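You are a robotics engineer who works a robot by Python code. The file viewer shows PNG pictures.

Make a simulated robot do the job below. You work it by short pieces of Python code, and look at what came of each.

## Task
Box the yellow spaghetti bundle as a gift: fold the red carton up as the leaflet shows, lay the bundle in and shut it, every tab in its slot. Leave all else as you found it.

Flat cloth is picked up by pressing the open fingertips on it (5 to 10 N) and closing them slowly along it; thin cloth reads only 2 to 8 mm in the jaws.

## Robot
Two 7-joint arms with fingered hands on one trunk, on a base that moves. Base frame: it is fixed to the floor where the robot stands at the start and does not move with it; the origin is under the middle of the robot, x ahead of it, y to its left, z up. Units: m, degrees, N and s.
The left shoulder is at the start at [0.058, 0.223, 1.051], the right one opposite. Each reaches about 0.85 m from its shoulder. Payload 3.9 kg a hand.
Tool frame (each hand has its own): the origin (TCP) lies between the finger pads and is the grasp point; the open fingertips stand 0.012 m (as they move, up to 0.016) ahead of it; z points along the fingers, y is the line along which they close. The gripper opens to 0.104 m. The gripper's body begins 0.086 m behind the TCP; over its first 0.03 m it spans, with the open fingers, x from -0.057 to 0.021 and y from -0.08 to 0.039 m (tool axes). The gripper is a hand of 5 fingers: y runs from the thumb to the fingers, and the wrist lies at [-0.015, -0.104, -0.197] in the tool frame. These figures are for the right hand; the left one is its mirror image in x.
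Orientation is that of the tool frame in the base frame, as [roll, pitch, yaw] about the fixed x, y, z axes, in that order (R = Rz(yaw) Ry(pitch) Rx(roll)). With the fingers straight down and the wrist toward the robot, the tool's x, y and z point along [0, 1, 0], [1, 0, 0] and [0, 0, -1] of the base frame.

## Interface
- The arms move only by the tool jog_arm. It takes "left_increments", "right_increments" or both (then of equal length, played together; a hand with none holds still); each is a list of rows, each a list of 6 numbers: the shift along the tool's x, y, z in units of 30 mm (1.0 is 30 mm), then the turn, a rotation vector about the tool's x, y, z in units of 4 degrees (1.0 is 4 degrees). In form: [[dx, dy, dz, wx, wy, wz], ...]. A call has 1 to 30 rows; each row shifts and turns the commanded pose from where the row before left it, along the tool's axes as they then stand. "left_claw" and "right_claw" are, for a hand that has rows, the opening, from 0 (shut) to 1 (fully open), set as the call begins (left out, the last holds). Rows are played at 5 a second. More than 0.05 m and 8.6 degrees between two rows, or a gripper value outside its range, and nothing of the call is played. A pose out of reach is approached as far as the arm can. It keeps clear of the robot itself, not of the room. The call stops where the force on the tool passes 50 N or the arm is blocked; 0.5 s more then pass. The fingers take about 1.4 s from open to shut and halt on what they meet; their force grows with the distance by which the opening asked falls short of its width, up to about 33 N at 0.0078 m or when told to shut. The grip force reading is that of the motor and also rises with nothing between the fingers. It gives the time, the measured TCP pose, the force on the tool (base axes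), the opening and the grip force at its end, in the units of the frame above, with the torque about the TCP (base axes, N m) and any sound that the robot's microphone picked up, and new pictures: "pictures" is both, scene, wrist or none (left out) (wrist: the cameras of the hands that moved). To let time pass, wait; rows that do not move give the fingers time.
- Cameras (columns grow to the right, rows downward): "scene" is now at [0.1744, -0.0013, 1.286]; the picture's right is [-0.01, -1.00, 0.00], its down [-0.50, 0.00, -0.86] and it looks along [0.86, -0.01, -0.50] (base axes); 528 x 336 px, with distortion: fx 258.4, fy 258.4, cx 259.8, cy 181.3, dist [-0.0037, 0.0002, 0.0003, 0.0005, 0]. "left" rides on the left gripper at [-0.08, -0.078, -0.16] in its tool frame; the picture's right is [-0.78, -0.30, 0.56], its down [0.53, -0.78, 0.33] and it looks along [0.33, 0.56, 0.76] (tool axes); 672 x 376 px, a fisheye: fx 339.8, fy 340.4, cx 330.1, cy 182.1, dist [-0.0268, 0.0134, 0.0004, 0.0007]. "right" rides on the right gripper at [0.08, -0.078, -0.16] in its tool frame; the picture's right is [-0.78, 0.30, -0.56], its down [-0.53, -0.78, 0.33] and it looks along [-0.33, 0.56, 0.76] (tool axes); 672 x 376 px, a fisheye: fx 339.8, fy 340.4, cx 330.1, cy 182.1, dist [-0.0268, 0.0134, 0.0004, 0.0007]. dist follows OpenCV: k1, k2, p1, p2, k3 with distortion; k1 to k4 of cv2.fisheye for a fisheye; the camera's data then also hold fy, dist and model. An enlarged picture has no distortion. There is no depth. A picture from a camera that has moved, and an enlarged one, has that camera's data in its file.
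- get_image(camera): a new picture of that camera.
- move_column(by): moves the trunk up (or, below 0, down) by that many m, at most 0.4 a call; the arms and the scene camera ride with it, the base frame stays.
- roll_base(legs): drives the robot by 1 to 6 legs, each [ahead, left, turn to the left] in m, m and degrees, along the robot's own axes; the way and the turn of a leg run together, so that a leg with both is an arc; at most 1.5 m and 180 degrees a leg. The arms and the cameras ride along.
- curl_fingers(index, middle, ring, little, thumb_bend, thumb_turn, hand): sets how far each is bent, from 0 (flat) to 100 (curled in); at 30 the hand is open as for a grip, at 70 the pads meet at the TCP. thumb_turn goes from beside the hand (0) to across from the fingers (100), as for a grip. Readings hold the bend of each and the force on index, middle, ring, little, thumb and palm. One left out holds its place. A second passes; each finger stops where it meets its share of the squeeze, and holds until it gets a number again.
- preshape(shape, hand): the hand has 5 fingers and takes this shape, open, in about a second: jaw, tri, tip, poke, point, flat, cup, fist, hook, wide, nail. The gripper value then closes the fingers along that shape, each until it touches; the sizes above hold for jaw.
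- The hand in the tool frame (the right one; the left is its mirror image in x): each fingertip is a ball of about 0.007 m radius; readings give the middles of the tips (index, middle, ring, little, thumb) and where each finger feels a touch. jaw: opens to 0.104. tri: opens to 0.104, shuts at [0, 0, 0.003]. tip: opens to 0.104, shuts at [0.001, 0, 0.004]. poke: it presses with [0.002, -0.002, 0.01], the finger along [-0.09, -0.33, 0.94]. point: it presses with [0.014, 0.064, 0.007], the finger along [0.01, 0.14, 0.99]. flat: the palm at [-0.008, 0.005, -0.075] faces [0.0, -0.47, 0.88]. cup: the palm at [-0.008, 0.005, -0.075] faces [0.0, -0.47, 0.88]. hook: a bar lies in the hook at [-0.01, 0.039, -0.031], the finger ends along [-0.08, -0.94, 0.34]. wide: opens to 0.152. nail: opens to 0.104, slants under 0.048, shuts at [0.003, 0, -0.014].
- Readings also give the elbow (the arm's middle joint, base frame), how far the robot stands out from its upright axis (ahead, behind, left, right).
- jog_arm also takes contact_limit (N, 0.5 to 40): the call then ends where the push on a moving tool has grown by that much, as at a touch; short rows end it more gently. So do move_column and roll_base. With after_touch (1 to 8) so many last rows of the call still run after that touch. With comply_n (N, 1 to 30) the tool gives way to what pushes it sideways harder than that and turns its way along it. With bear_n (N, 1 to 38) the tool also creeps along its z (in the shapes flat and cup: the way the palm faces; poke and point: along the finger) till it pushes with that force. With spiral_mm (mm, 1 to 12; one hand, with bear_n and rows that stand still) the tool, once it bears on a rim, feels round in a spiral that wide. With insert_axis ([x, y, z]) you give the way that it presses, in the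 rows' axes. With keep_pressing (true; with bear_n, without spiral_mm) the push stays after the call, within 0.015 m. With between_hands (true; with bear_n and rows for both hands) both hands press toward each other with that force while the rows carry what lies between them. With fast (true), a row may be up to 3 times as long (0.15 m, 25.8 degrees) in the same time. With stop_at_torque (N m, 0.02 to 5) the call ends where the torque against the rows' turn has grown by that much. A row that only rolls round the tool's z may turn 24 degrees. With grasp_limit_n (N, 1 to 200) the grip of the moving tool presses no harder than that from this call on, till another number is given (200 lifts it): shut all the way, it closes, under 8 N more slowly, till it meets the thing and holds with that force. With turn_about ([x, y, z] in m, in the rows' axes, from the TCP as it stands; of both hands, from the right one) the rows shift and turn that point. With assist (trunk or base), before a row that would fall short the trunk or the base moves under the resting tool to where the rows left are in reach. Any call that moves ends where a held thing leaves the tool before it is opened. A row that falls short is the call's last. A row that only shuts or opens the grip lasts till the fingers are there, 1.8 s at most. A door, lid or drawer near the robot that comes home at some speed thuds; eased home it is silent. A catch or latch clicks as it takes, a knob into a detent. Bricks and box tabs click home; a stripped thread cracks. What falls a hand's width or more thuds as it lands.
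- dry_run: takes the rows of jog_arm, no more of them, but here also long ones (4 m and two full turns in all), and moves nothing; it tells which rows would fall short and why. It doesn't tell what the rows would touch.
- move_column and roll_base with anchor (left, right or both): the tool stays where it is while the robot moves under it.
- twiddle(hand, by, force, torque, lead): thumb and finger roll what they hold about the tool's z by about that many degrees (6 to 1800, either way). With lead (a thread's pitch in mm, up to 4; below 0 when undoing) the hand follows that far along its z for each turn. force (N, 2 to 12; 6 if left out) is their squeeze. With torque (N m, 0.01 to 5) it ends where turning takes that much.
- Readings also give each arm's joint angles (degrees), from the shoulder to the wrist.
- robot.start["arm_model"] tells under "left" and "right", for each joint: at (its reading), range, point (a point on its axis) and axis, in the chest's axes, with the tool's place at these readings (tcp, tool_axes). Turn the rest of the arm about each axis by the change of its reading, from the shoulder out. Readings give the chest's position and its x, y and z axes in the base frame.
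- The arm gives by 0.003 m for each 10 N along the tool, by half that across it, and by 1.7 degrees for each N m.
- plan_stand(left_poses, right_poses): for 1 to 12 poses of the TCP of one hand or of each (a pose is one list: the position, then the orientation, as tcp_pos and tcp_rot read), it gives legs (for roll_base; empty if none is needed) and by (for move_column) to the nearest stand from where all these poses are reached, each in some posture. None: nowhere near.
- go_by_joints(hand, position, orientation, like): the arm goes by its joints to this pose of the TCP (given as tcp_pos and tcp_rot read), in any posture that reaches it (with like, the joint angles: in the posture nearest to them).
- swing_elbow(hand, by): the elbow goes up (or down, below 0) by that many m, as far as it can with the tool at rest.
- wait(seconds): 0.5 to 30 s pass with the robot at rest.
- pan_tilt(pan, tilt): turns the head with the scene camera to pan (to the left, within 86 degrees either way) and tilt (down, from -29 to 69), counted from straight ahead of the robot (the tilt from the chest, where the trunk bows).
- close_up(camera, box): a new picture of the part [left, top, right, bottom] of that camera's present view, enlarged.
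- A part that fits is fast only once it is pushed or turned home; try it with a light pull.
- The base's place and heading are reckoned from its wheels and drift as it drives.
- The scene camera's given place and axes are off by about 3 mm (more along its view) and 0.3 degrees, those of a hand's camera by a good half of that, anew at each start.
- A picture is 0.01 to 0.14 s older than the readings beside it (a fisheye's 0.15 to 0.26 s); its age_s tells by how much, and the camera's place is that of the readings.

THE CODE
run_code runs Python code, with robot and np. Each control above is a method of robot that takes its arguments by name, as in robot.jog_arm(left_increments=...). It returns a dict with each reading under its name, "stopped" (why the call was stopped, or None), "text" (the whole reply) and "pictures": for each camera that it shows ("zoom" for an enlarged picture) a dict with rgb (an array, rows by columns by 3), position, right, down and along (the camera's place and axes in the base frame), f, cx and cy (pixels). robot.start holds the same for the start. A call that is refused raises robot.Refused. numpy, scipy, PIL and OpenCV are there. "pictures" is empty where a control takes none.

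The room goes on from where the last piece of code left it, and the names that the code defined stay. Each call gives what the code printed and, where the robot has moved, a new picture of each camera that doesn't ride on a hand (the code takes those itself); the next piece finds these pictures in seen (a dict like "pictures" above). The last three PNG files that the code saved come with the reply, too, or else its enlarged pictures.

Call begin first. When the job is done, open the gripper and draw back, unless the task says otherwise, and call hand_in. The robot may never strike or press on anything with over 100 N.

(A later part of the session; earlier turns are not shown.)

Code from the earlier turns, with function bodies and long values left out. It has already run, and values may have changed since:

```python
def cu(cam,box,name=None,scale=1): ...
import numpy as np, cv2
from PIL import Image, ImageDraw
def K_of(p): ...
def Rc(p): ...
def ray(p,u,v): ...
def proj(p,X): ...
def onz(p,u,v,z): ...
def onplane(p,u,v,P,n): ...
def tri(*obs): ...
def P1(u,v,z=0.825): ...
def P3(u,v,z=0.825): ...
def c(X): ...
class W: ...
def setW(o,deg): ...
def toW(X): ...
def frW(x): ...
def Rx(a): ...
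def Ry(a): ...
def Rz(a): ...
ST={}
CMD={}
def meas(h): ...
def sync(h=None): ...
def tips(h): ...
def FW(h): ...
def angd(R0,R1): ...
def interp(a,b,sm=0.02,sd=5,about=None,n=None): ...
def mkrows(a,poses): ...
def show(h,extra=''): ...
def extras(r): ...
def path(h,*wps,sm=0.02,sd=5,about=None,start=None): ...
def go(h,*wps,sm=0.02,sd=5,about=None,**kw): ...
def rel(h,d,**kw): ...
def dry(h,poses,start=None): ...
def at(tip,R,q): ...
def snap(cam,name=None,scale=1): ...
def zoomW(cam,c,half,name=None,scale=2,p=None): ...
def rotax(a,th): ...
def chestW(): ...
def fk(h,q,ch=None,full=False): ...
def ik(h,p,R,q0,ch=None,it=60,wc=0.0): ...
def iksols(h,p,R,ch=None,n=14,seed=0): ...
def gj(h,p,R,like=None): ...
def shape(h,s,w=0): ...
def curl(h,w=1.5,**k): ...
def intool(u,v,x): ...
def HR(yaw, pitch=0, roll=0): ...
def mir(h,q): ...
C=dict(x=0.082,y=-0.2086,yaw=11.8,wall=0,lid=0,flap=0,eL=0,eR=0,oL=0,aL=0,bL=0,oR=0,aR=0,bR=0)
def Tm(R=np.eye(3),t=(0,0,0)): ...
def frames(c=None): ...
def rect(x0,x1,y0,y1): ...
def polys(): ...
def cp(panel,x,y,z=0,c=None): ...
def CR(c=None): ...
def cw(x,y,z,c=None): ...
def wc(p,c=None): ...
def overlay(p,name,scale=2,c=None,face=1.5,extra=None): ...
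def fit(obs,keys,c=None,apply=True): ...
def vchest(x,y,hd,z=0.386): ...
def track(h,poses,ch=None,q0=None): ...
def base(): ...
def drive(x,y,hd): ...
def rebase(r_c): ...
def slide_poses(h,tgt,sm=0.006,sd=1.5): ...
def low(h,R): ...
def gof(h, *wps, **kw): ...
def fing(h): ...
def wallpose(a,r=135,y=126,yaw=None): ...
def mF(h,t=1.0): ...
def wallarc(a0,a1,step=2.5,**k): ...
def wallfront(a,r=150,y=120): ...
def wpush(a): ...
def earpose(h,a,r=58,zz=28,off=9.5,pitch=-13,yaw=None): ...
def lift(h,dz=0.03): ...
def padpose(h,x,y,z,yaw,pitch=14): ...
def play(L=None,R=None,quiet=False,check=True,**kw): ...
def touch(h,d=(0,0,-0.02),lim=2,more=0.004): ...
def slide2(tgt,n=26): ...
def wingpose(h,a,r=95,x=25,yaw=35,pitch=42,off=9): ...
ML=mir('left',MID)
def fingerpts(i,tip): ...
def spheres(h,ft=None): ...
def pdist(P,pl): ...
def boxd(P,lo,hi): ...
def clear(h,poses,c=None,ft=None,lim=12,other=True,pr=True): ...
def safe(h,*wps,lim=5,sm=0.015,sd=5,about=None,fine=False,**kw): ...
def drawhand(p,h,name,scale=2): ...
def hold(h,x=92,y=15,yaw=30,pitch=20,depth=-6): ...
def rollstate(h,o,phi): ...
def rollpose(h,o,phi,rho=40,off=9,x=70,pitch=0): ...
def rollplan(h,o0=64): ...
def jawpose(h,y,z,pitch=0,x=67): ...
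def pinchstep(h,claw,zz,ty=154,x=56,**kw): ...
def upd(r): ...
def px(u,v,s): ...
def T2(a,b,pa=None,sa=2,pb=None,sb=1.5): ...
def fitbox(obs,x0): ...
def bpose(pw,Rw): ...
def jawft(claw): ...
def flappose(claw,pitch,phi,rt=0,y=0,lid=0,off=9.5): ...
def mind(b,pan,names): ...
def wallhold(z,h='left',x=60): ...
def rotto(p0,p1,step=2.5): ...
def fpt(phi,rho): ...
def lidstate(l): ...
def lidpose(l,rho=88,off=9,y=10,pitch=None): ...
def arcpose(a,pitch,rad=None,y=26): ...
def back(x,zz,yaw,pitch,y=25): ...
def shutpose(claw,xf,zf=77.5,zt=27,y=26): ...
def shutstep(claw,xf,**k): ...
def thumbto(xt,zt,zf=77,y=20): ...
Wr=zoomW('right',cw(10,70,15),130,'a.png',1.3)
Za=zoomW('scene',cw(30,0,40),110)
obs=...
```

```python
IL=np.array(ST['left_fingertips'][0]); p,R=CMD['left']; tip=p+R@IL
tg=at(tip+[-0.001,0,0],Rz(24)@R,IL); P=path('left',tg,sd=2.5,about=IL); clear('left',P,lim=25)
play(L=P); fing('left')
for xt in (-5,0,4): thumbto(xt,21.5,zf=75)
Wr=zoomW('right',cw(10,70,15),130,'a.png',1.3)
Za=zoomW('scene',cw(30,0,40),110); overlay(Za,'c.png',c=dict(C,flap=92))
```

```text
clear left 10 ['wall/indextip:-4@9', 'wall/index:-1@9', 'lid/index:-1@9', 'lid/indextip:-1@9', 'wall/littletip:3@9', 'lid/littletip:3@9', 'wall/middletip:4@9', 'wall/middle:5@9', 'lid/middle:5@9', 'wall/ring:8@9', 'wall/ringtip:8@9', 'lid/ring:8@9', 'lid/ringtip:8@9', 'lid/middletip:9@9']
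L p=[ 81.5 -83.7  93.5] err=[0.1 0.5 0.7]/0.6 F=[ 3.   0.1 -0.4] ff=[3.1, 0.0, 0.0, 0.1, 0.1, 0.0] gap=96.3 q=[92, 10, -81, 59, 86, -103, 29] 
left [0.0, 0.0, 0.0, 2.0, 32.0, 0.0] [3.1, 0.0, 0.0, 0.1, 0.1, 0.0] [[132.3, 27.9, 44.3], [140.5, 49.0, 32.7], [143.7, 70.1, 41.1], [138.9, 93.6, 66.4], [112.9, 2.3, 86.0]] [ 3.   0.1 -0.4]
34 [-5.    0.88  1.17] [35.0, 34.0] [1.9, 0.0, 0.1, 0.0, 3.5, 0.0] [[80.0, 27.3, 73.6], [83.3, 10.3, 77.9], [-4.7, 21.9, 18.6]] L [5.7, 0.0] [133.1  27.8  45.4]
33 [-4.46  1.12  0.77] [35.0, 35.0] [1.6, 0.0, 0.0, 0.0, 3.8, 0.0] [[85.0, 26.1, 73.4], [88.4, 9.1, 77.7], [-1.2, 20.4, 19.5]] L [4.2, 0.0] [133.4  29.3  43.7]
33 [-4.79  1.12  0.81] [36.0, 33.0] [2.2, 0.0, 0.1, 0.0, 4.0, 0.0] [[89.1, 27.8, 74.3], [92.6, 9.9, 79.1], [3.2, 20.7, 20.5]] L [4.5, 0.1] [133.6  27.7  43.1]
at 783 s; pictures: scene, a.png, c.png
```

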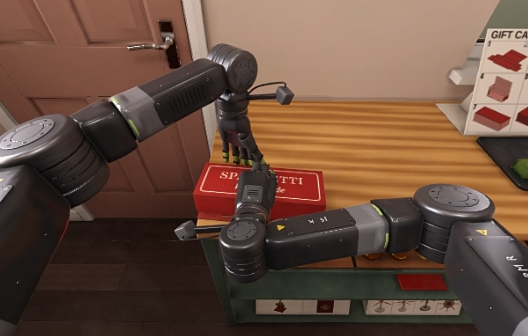

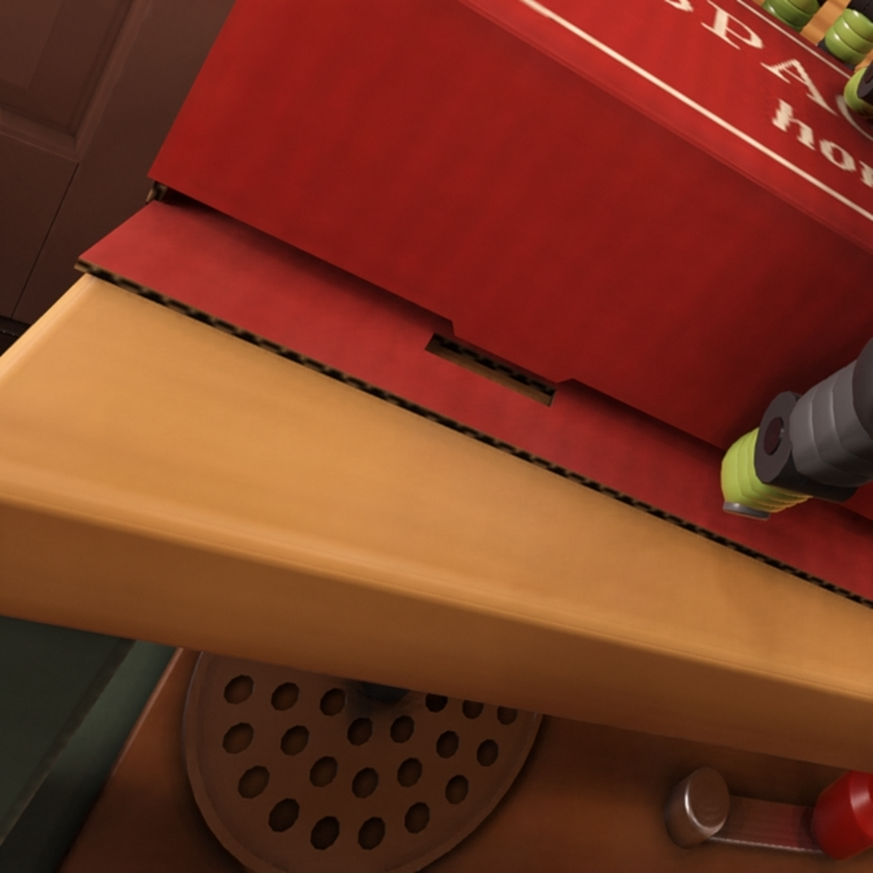

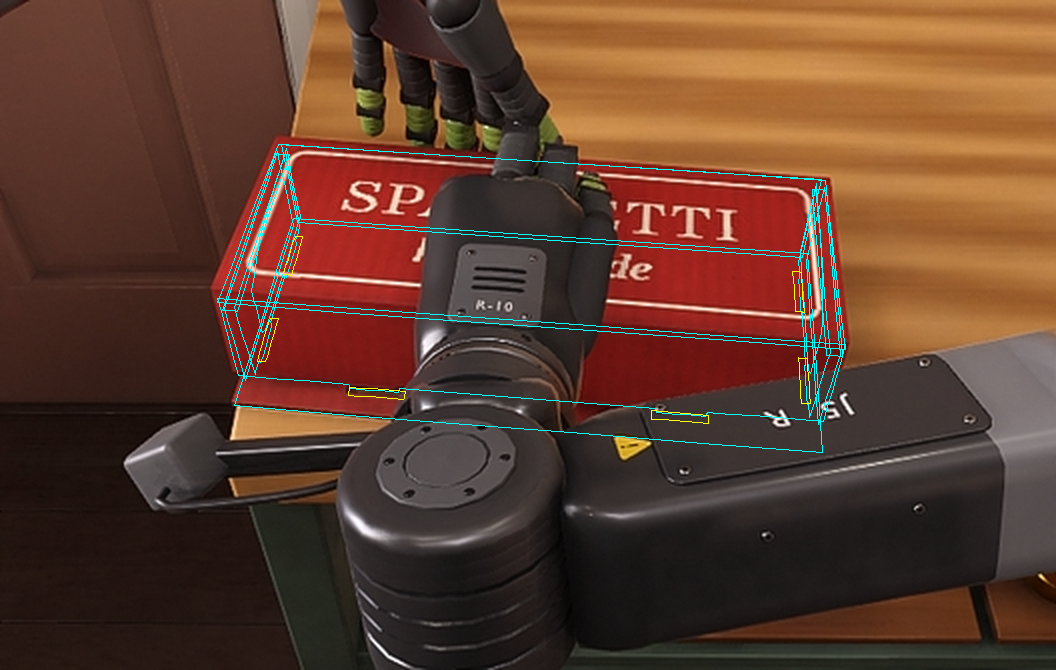

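```python
for i in range(3):
    rel('right',[0,0,-0.002],sm=0.001,quiet=True)
    print(mF('right',0.6),ST['right_bend'][::4],ST['right_finger forces'],np.round(wc(tips('right'))[[0,1,4]],1).tolist(),'L',ST['left_finger forces'][:2])
Wr=zoomW('right',cw(10,70,15),130,'a.png',1.3)
```

```text
[-4.54  1.22  2.19] [35.0, 33.0] [2.8, 0.0, 0.1, 0.0, 3.6, 0.0] [[91.8, 25.8, 72.0], [93.7, 9.2, 76.9], [6.2, 20.9, 18.7]] L [4.7, 0.1]
[-4.92  0.64  3.03] [35.0, 33.0] [3.3, 0.0, 0.0, 0.1, 3.1, 0.0] [[90.1, 26.2, 73.5], [92.7, 9.7, 76.0], [4.7, 20.6, 17.9]] L [2.4, 0.0]
[-4.28 -0.09  3.9 ] [34.0, 34.0] [4.5, 0.0, 0.0, 0.0, 3.2, 0.1] [[93.1, 26.1, 72.1], [93.9, 8.1, 74.5], [7.3, 20.2, 16.0]] L [4.1, 0.1]
at 787 s; pictures: scene, a.png
```

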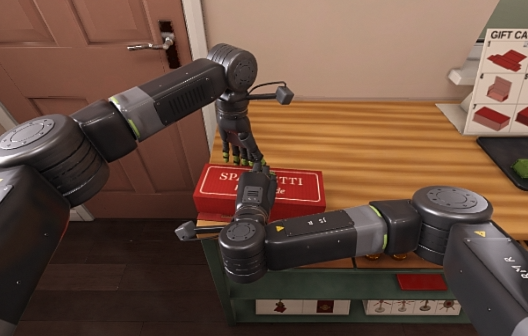

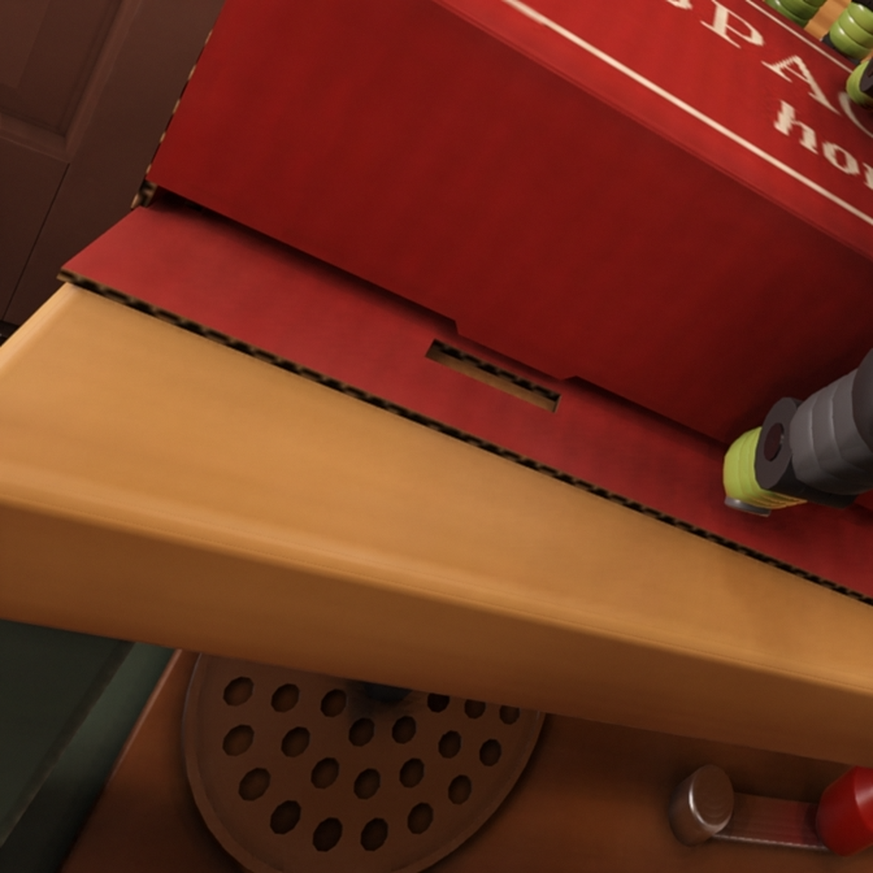

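```python
c2=dict(C,z=0)
ob=[(Wr,1.3,'base',(0,143.2,1.5),(59,272)),(Wr,1.3,'base',(11.5,89,1.5),(425,357)),(Wr,1.3,'base',(16.4,89,1.5),(435,339)),(Wr,1.3,'base',(16.4,61,1.5),(561,396)),(Wr,1.3,'base',(11.5,61,1.5),(557,413)),(Wr,1.3,'base',(16.7,143.2,1.5),(137,208))]
r=fit(ob,['x','y','yaw','z'],c=c2,apply=False); c2.update(zip(['x','y','yaw','z'],r.x))
for nm,(u,v),yy in (('tabL',(458,334),87),('tabR',(562,379),63),('edgeL',(456,320),87.5),('edgeR',(577,377),62.5),('corner',(146,181),142.7)):
    for xx in (12,14,16,18):
        X=toW(onplane(Wr,*px(u,v,1.3),frW(cw(xx,0,0,c2)),W.R@Rz(c2['yaw'])@[1,0,0])); print(nm,(wc(X,c2)-[0,0,c2['z']*1000]).round(1),end=' ')
    print()
print(wc(toW(Wr['position']),c2))
```

```text
{'x': 0.0259, 'y': -0.1393, 'yaw': -4.7, 'z': -0.001} res [ 0.2 -0.5 -0.6  0.8 -0.4  0.1  1.5 -1.4 -0.6  0.6  0.   0.4]
tabL [12.  86.5 11.6] tabL [14.  86.2  9.4] tabL [16.  86.   7.2] tabL [18.  85.7  5. ] 
tabR [12.  64.7 11.9] tabR [14.  64.1  9.7] tabR [16.  63.4  7.4] tabR [18.  62.8  5.2] 
edgeL [12.  88.4 14.7] edgeL [14.  88.1 12.6] edgeL [16.  87.9 10.4] edgeL [18.  87.7  8.2] 
edgeR [12.  62.6 14. ] edgeR [14.  61.9 11.8] edgeR [16.  61.2  9.6] edgeR [18.  60.5  7.5] 
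corner [ 12.  142.2  14.8] corner [ 14.  142.8  12.6] corner [ 16.  143.5  10.5] corner [ 18.  144.2   8.3] 
[-105.2578  102.2386  140.4   ]
at 787 s; pictures: none, as the robot has not moved
```

```python
C.update(x=c2['x'],y=c2['y'],yaw=c2['yaw'])
def tipdown(dp,dx=0,dz=0):
    p,R=CMD['right']; th=np.array(ST['right_fingertips'][4]); tg=at(p+R@th+CR()@[dx,0,dz],CR()@Ry(dp)@CR().T@R,th)
    go('right',tg,sm=0.001,sd=0.6,about=th,quiet=True)
    print(mF('right',0.6),ST['right_bend'][::4],ST['right_finger forces'],np.round(wc(tips('right'))[[0,1,4]],1).tolist(),'L',ST['left_finger forces'][:2])
tipdown(1.5,-0.001); tipdown(1.5,-0.0005)
Wr=zoomW('right',cw(10,70,15),130,'a.png',1.3)
```

```text
[-3.94 -0.5   5.34] [34.0, 34.0] [6.4, 0.3, 0.0, 0.0, 2.4, 0.1] [[92.9, 25.8, 71.1], [93.6, 8.7, 73.5], [5.4, 21.8, 17.3]] L [0.0, 0.1]
[-6.06 -0.24  7.55] [34.0, 34.0] [8.3, 0.4, 0.0, 0.0, 2.6, 0.1] [[93.7, 25.7, 69.7], [94.6, 8.6, 72.0], [5.1, 21.7, 17.8]] L [2.4, 0.1]
at 791 s; pictures: scene, a.png
```

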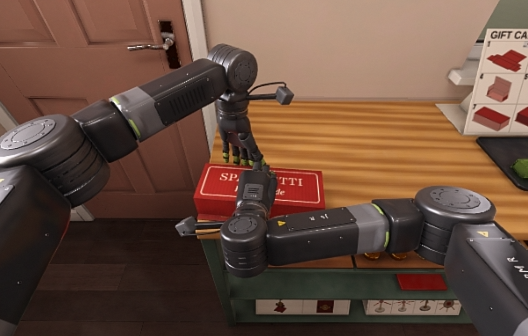

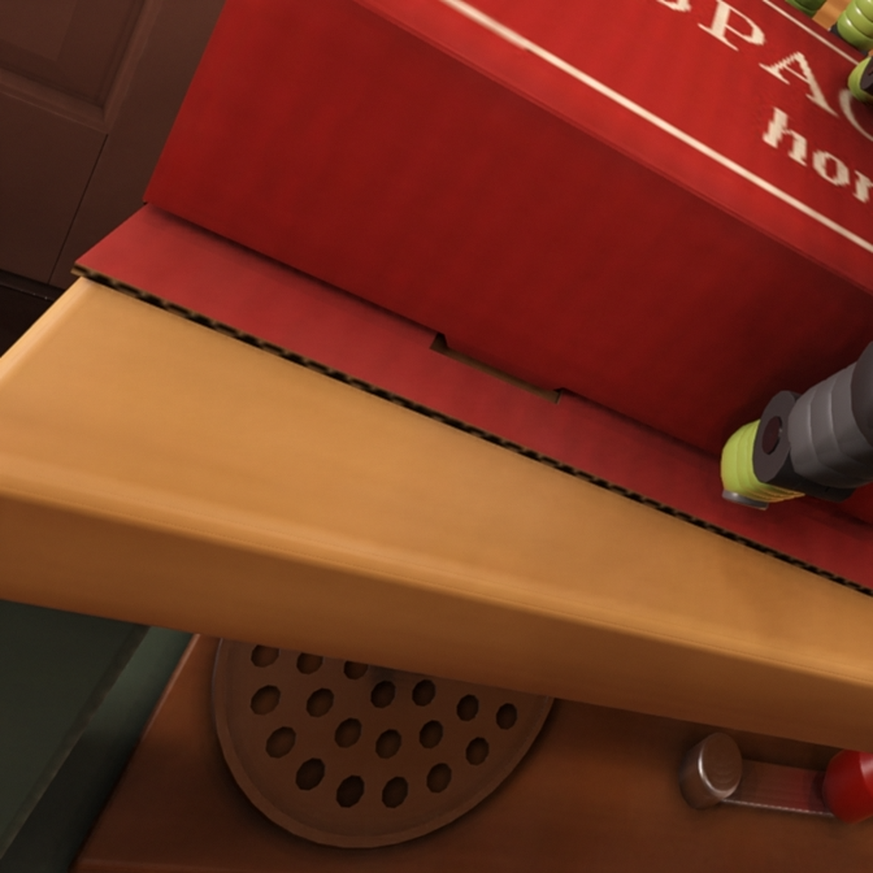

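```python
tipdown(1.5,0.0)
Wr=zoomW('right',cw(10,70,15),130,'a.png',1.3)
tipdown(1.0,-0.002); tipdown(0.5,-0.002)
Wr=zoomW('right',cw(10,70,15),130,'b.png',1.3)
```

```text
SOUND 791.9 heard: click, click
R p=[  74.1 -122.2   48.1] err=[0.4 1.2 4.1]/1.5 F=[-6.3 -0.3  9.4] ff=[9.9, 0.5, 0.0, 0.0, 2.2, 0.0] gap=94.6 q=[74, 13, -94, 110, 2, -101, 97] heard: click, click
[-6.26 -0.11  9.33] [34.0, 33.0] [10.1, 0.5, 0.0, 0.0, 2.1, 0.0] [[93.1, 26.3, 69.2], [95.2, 8.7, 71.5], [4.5, 21.5, 19.3]] L [3.7, 0.1]
[-5.61 -0.3  10.13] [34.0, 33.0] [9.5, 1.4, 0.0, 0.0, 1.8, 0.1] [[92.9, 26.0, 68.6], [93.3, 10.3, 70.1], [3.2, 21.4, 19.9]] L [3.5, 0.1]
[-3.89  0.25 11.46] [34.0, 33.0] [10.1, 2.1, 0.0, 0.0, 1.3, 0.0] [[92.5, 25.8, 68.1], [92.9, 10.0, 69.5], [3.0, 23.3, 20.9]] L [3.9, 0.0]
at 795 s; pictures: scene, a.png, b.png
```

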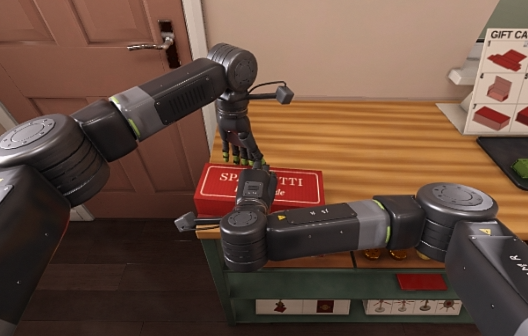

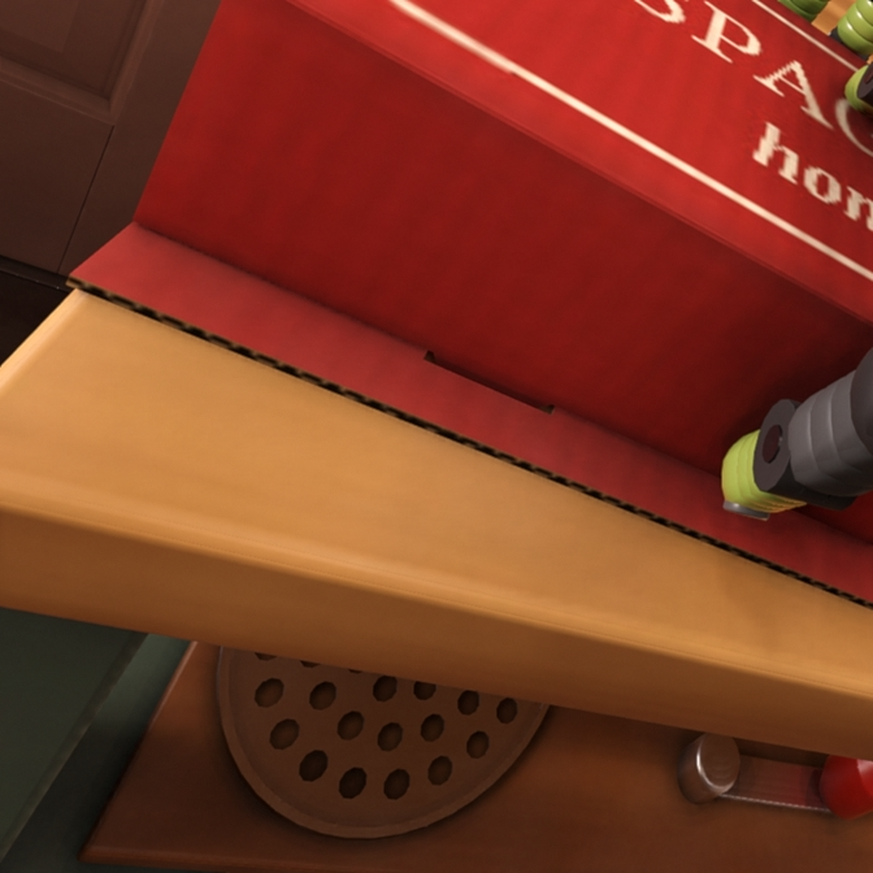

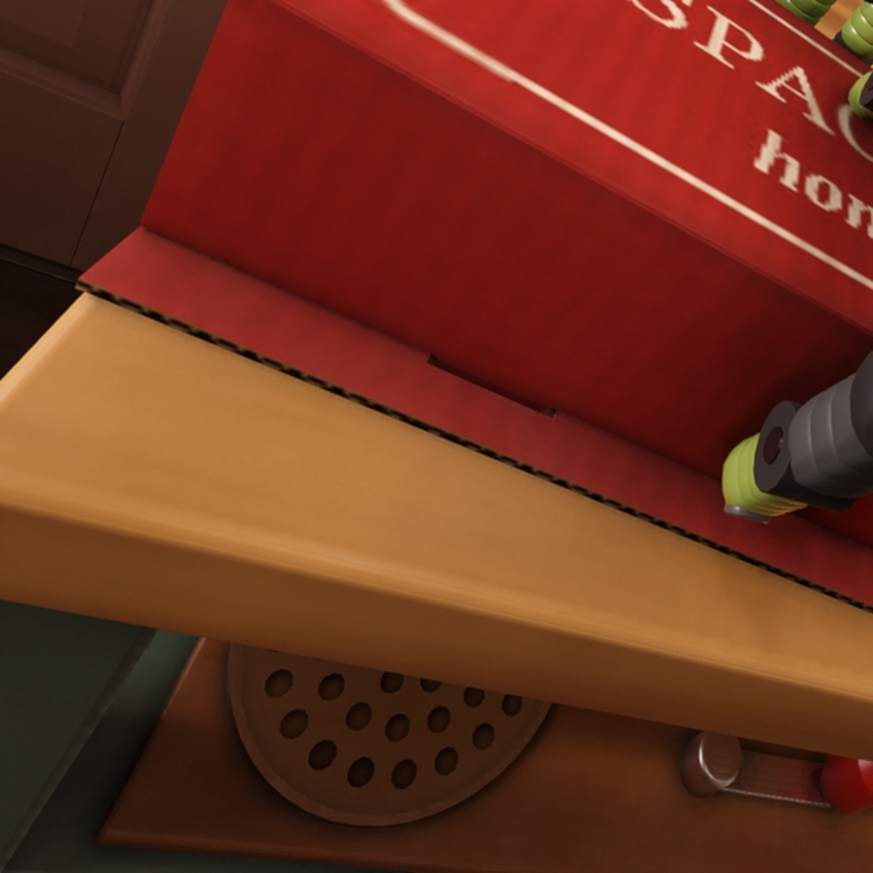

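```python
p,R=CMD['right']; fi=np.array(ST['right_fingertips'][0]); tg=at(p+R@fi+CR()@[-0.003,0,0.001],CR()@Ry(4)@CR().T@R,fi)
go('right',tg,sm=0.001,sd=0.7,about=fi,quiet=True); print(mF('right')); fing('right')
go('left',(CMD['left'][0]+CR()@[0.014,0,0.002],None),sm=0.002,quiet=True); fing('left')
go('right',(CMD['right'][0]+CR()@[-0.004,0,0.012],None),sm=0.001,quiet=True); print(mF('right')); fing('right')
go('right',(CMD['right'][0]+CR()@[-0.012,0,0.015],None),sm=0.003,quiet=True); print(mF('right',3)); fing('right'); sync()
Wr=zoomW('right',cw(10,70,15),130,'a.png',1.3)
```

```text
R p=[  70.  -122.3   52.6] err=[0. 0. 0.]/0.0 F=[0.7 0.1 4. ] ff=[3.7, 0.2, 0.0, 0.0, 0.5, 0.0] gap=91.4 q=[75, 14, -91, 111, 8, -102, 95] stopped in row 7 (right hand): the held thing left the tool; the commanded pose is now the measured one
[ 0.49 -0.08  3.13]
right [37.0, 36.0, 41.0, 41.0, 38.0, 99.0] [2.5, 1.6, 0.0, 0.0, 1.3, 0.0] [[89.8, 25.7, 70.2], [89.8, 8.2, 70.3], [82.1, -7.6, 71.4], [77.8, -23.8, 84.2], [3.3, 21.5, 29.7]] [ 1.  -0.1  3.2]
left [0.0, 0.0, 0.0, 2.0, 32.0, 0.0] [0.0, 0.0, 0.1, 0.0, 0.1, 0.0] [[144.2, 24.6, 46.1], [153.9, 46.7, 36.0], [157.4, 67.8, 44.2], [152.0, 92.1, 68.8], [126.1, 0.6, 89.7]] [0.2 0.2 0.5]
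R p=[  66.3 -121.6   58.8] err=[0. 0. 0.]/0.0 F=[-1.3 -0.2 -0.2] ff=[0.2, 0.0, 0.0, 0.0, 1.6, 0.0] gap=70.5 q=[75, 13, -90, 112, 9, -103, 94] stopped in row 10 (right hand): the held thing left the tool; the commanded pose is now the measured one
[-1.33  0.4   0.69]
right [46.0, 44.0, 50.0, 49.0, 45.0, 100.0] [0.9, 1.5, 0.1, 0.0, 2.3, 0.0] [[75.1, 26.3, 71.1], [77.2, 9.7, 72.4], [69.9, -7.4, 73.6], [66.1, -23.1, 85.0], [4.4, 22.1, 40.4]] [-0.5 -0.4  1.5]
[0.07 0.1  0.01]
right [43.0, 43.0, 44.0, 43.0, 42.0, 99.0] [0.0, 0.1, 0.1, 0.0, 0.1, 0.0] [[67.3, 24.7, 85.2], [67.6, 8.0, 85.8], [65.2, -9.2, 89.1], [60.1, -23.5, 101.8], [-10.0, 19.9, 51.5]] [-0.1  0.1 -0.2]
at 809 s; pictures: scene, a.png
```

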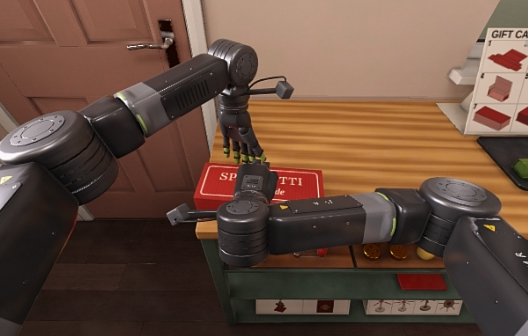

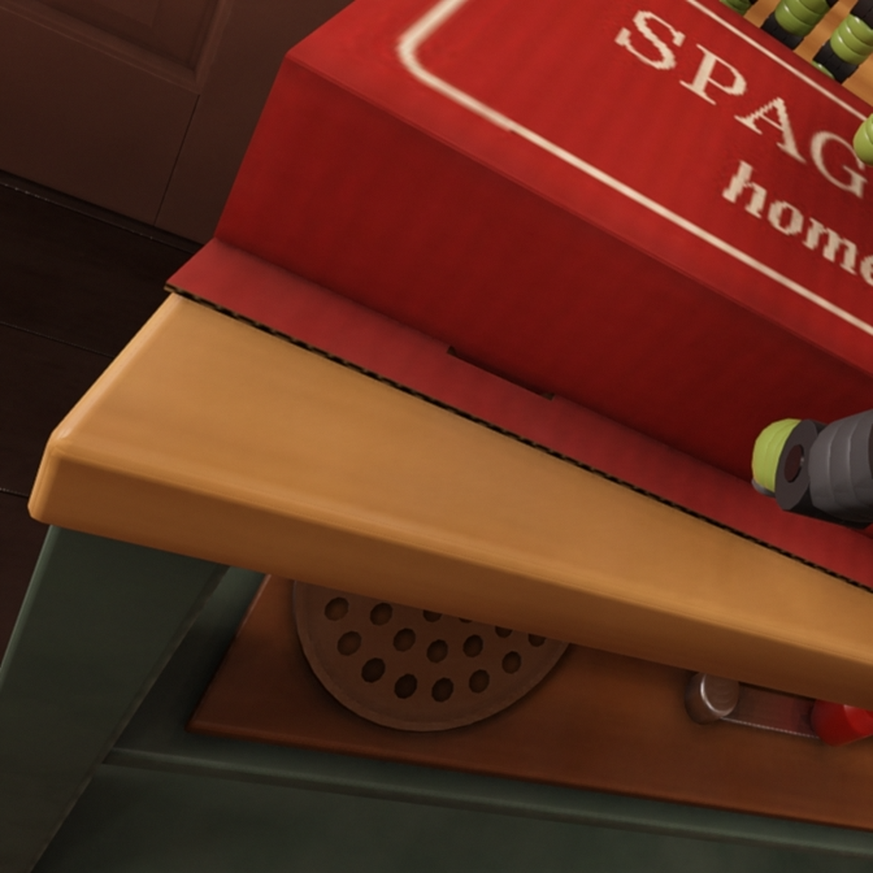

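```python
C.update(wall=89,lid=91,flap=90); sync()
safe('left',(CMD['left'][0]+[0.005,0,0.07],None),lim=4,quiet=True)
safe('left',at(cw(80,230,110),HR(C['yaw']-85,-10),ML),lim=10,quiet=True)
safe('right',(CMD['right'][0]+[-0.015,0,0.04],None),lim=4,quiet=True)
safe('right',(cw(10,-185,100),HR(C['yaw'],30)),lim=10,quiet=True)
Wr=zoomW('right',cw(10,-90,15),120,'a.png',1.3)
Za=zoomW('scene',cw(50,20,40),105,'c.png')
Wl=zoomW('left',cw(60,145,30),110,'b.png',1.2)
```

```text
at 820 s; pictures: scene, a.png, c.png, b.png
```

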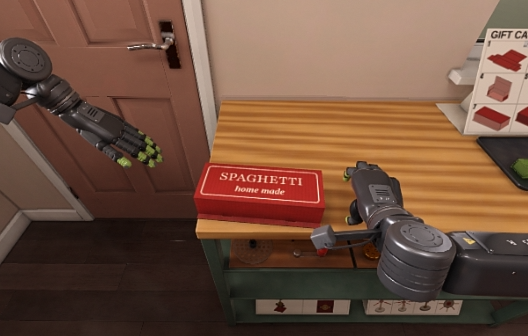

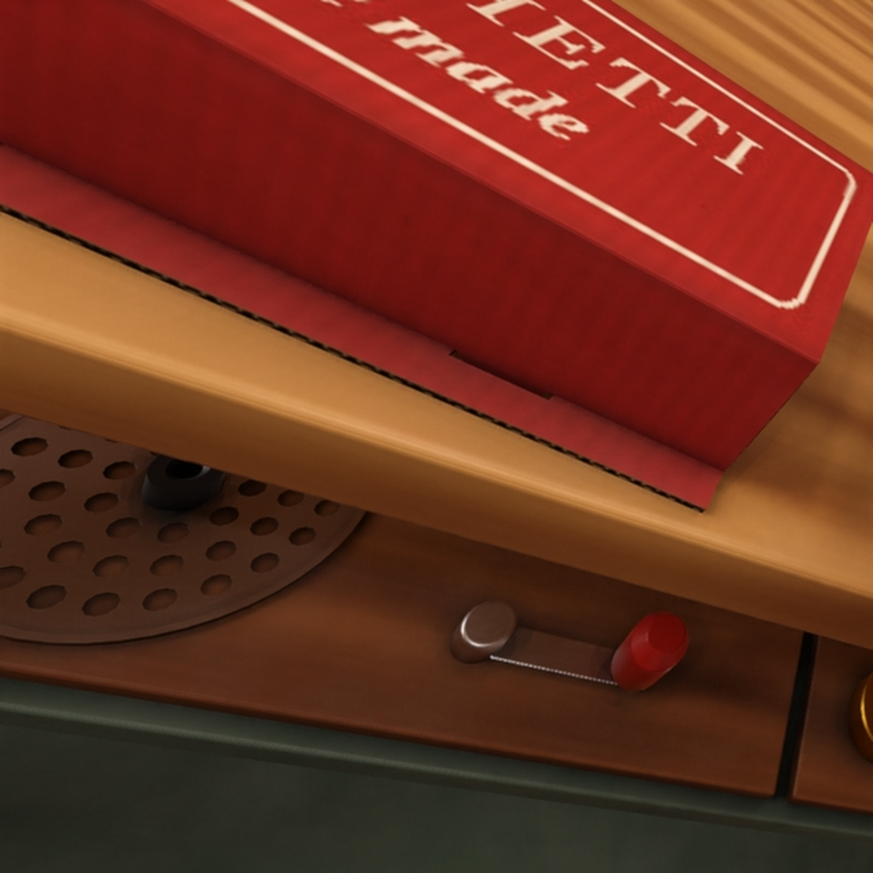

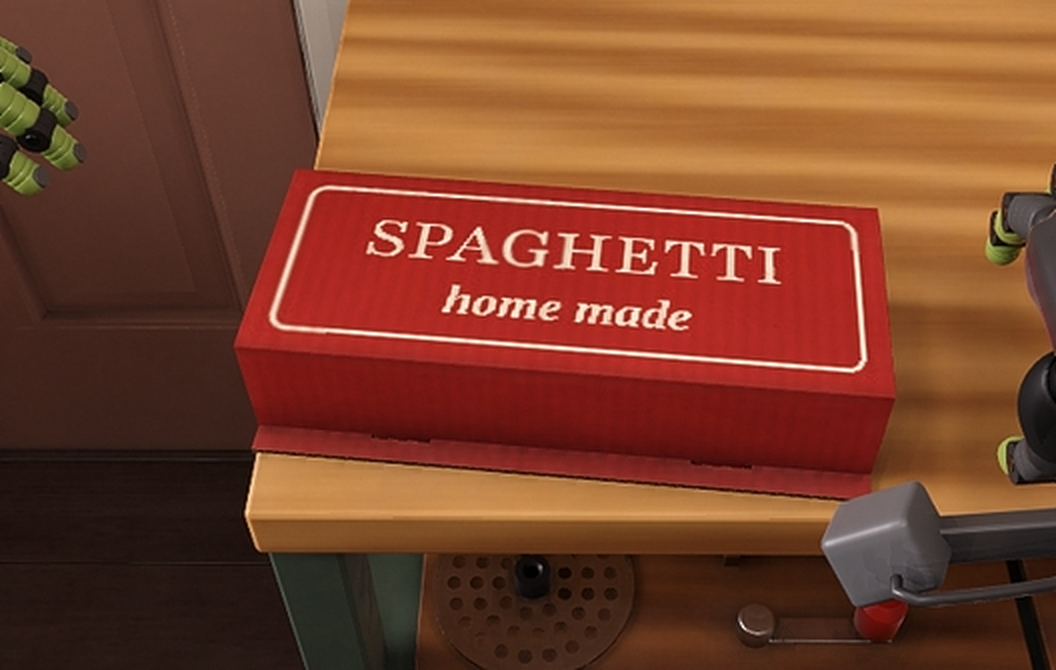

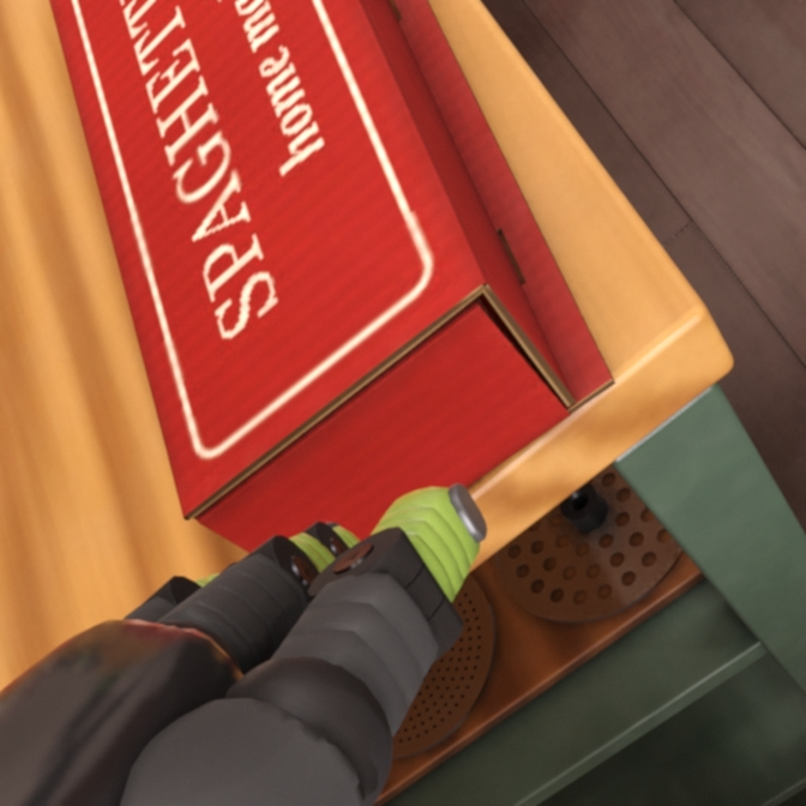

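```python
fit([(Za,2,'base',(0,143.2,1.5),(252,447)),(Za,2,'lid',(0,142.7,-1.5),(296,169)),(Za,2,'lid',(0,-142.7,-1.5),(879,208)),(Za,2,'lid',(115.3,142.7,-1.5),(235,346)),(Za,2,'lid',(115.3,-142.7,-1.5),(896,398)),(Za,2,'base',(12,75,1.5),(401,438)),(Za,2,'base',(12,-75,1.5),(721,465))],['x','y','yaw'])
safe('right',(cw(10,-300,150),HR(30,10)),lim=10,quiet=True)
Rp=HR(C['yaw']-90,5)
safe('left',at(cw(62,185,25),Rp,ML),at(cw(62,165,22),Rp,ML),about=ML,lim=6,quiet=True,fine=True)
P=path('left',at(cw(66,100,22),Rp,ML),sm=0.003)
clear('left',P[-1:],c=dict(C,y=C['y']-0.053),lim=15)
r=play(L=P,contact_limit=8); fing('left')
go('left',(CMD['left'][0]+[0,0.03,0.01],None),sm=0.006,quiet=True)
go('left',(CMD['left'][0]+[-0.02,0.10,0.10],None),quiet=True)
Za=zoomW('scene',cw(50,-30,40),125,'c.png')
```

```text
{'x': 0.0249, 'y': -0.1377, 'yaw': -5.6} res [ 1.4  1.9  4.3 -0.6 -3.9  0.1  3.  -0.3 -4.4 -0.7  0.6  1.8 -0.7  1.2]
clear left 1 ['bundle/indextip:-8@0', 'bundle/middletip:-8@0', 'bundle/ringtip:-8@0', 'bundle/middle:-6@0', 'bundle/ring:-4@0', 'bundle/index:-2@0', 'oL/middletip:1@0', 'eL/middletip:4@0', 'bL/middletip:8@0', 'oL/ringtip:8@0', 'oL/indextip:11@0', 'eL/ringtip:12@0', 'bundle/littletip:13@0', 'oL/middle:14@0']
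L p=[100.5  60.   -6.4] err=[ 0.9 -0.   0.2]/0.1 F=[-0.   0.9  0.2] ff=[0.1, 1.8, 0.0, 0.0, 0.0, 0.0] gap=0.0 q=[69, 41, -65, 68, 110, -78, -77] 
left [0.0, 0.0, 0.0, 2.0, 32.0, 0.0] [0.1, 1.8, 0.0, 0.0, 0.0, 0.0] [[43.3, 110.8, 26.4], [66.6, 100.4, 22.1], [87.9, 108.0, 25.8], [110.6, 134.4, 32.6], [14.9, 151.2, 45.2]] [-0.   0.9  0.2]
at 835 s; pictures: scene, c.png
```

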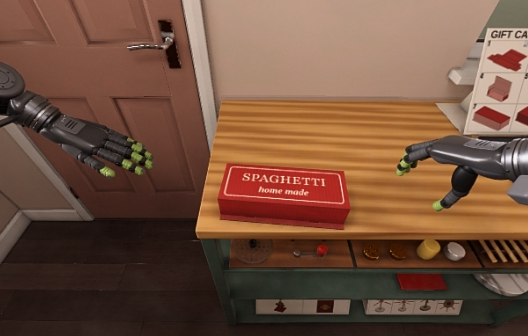

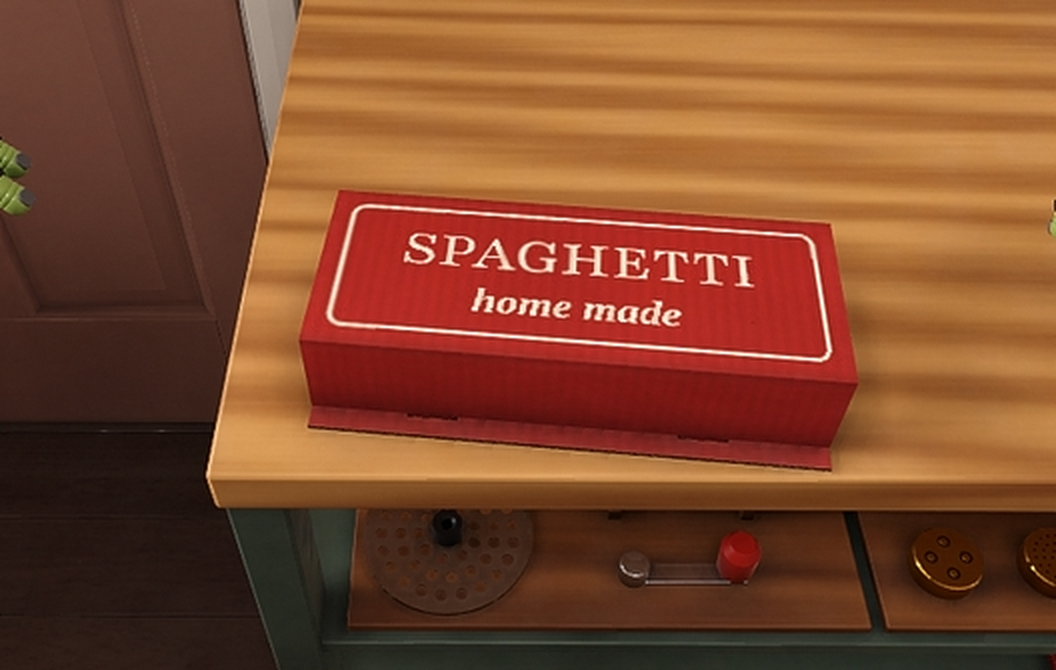

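```python
C.update(x=C['x']-0.005,y=C['y']-0.053)
shape('left','jaw',0.5)
play(R=[CMD['right']]*4,L=[CMD['left']]*4,right_claw=1.0,left_claw=1.0,quiet=True)
safe('right',(cw(30,-290,130),HR(75,10)),lim=15,quiet=True)
upd(robot.wait(seconds=20))
Wr=zoomW('right',cw(60,-140,30),110,'a.png',1.2)
safe('right',(cw(-20,-330,220),HR(45,0)),lim=15,quiet=True)
Za=zoomW('scene',cw(50,0,40),100,'b.png',1.8)
r=upd(robot.pan_tilt(pan=-48,tilt=25)); Image.fromarray(r['pictures']['scene']['rgb']).resize((1056,672),Image.LANCZOS).save('c.png')
r=upd(robot.pan_tilt(pan=-10,tilt=38)); show('left'); show('right')
```

```text
L p=[ 80.7 189.1 102.9] err=[ 1.1 -0.9 -0.5]/0.3 F=[-0.4 -0.7  1.2] ff=[0.1, 0.0, 0.1, 0.1, 0.0, 0.1] gap=96.4 q=[79, 54, -62, 66, 117, -95, -82] 
R p=[ -33.4 -516.6  220.3] err=[-1.   0.5  0.3]/0.3 F=[ 0.4 -0.2  0.1] ff=[0.1, 0.0, 0.0, 0.1, 0.0, 0.1] gap=97.7 q=[103, 88, -75, 110, 111, -76, -20]
at 873 s; pictures: scene, a.png, b.png, c.png
```

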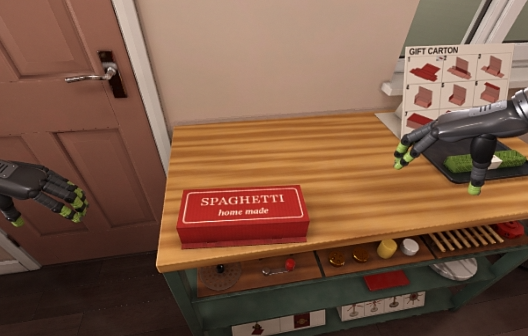

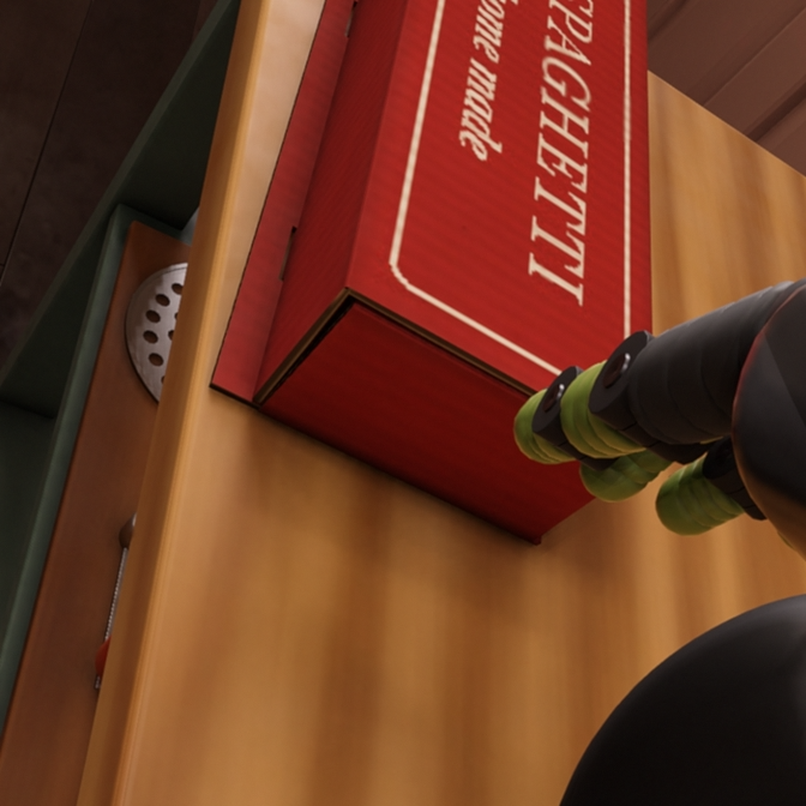

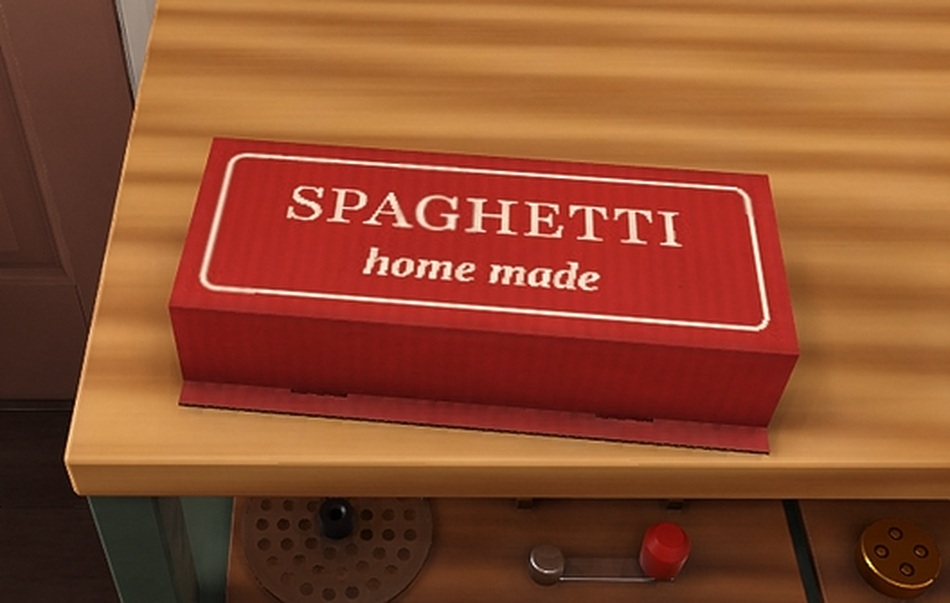

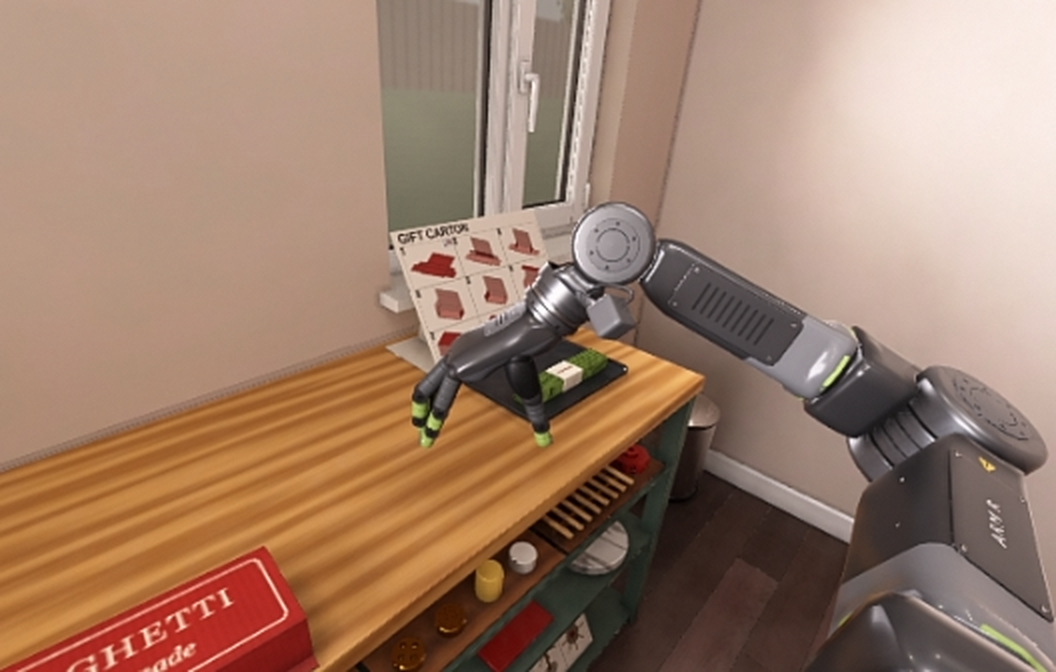

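Request:
hand_in()

```text
Handed in.
```

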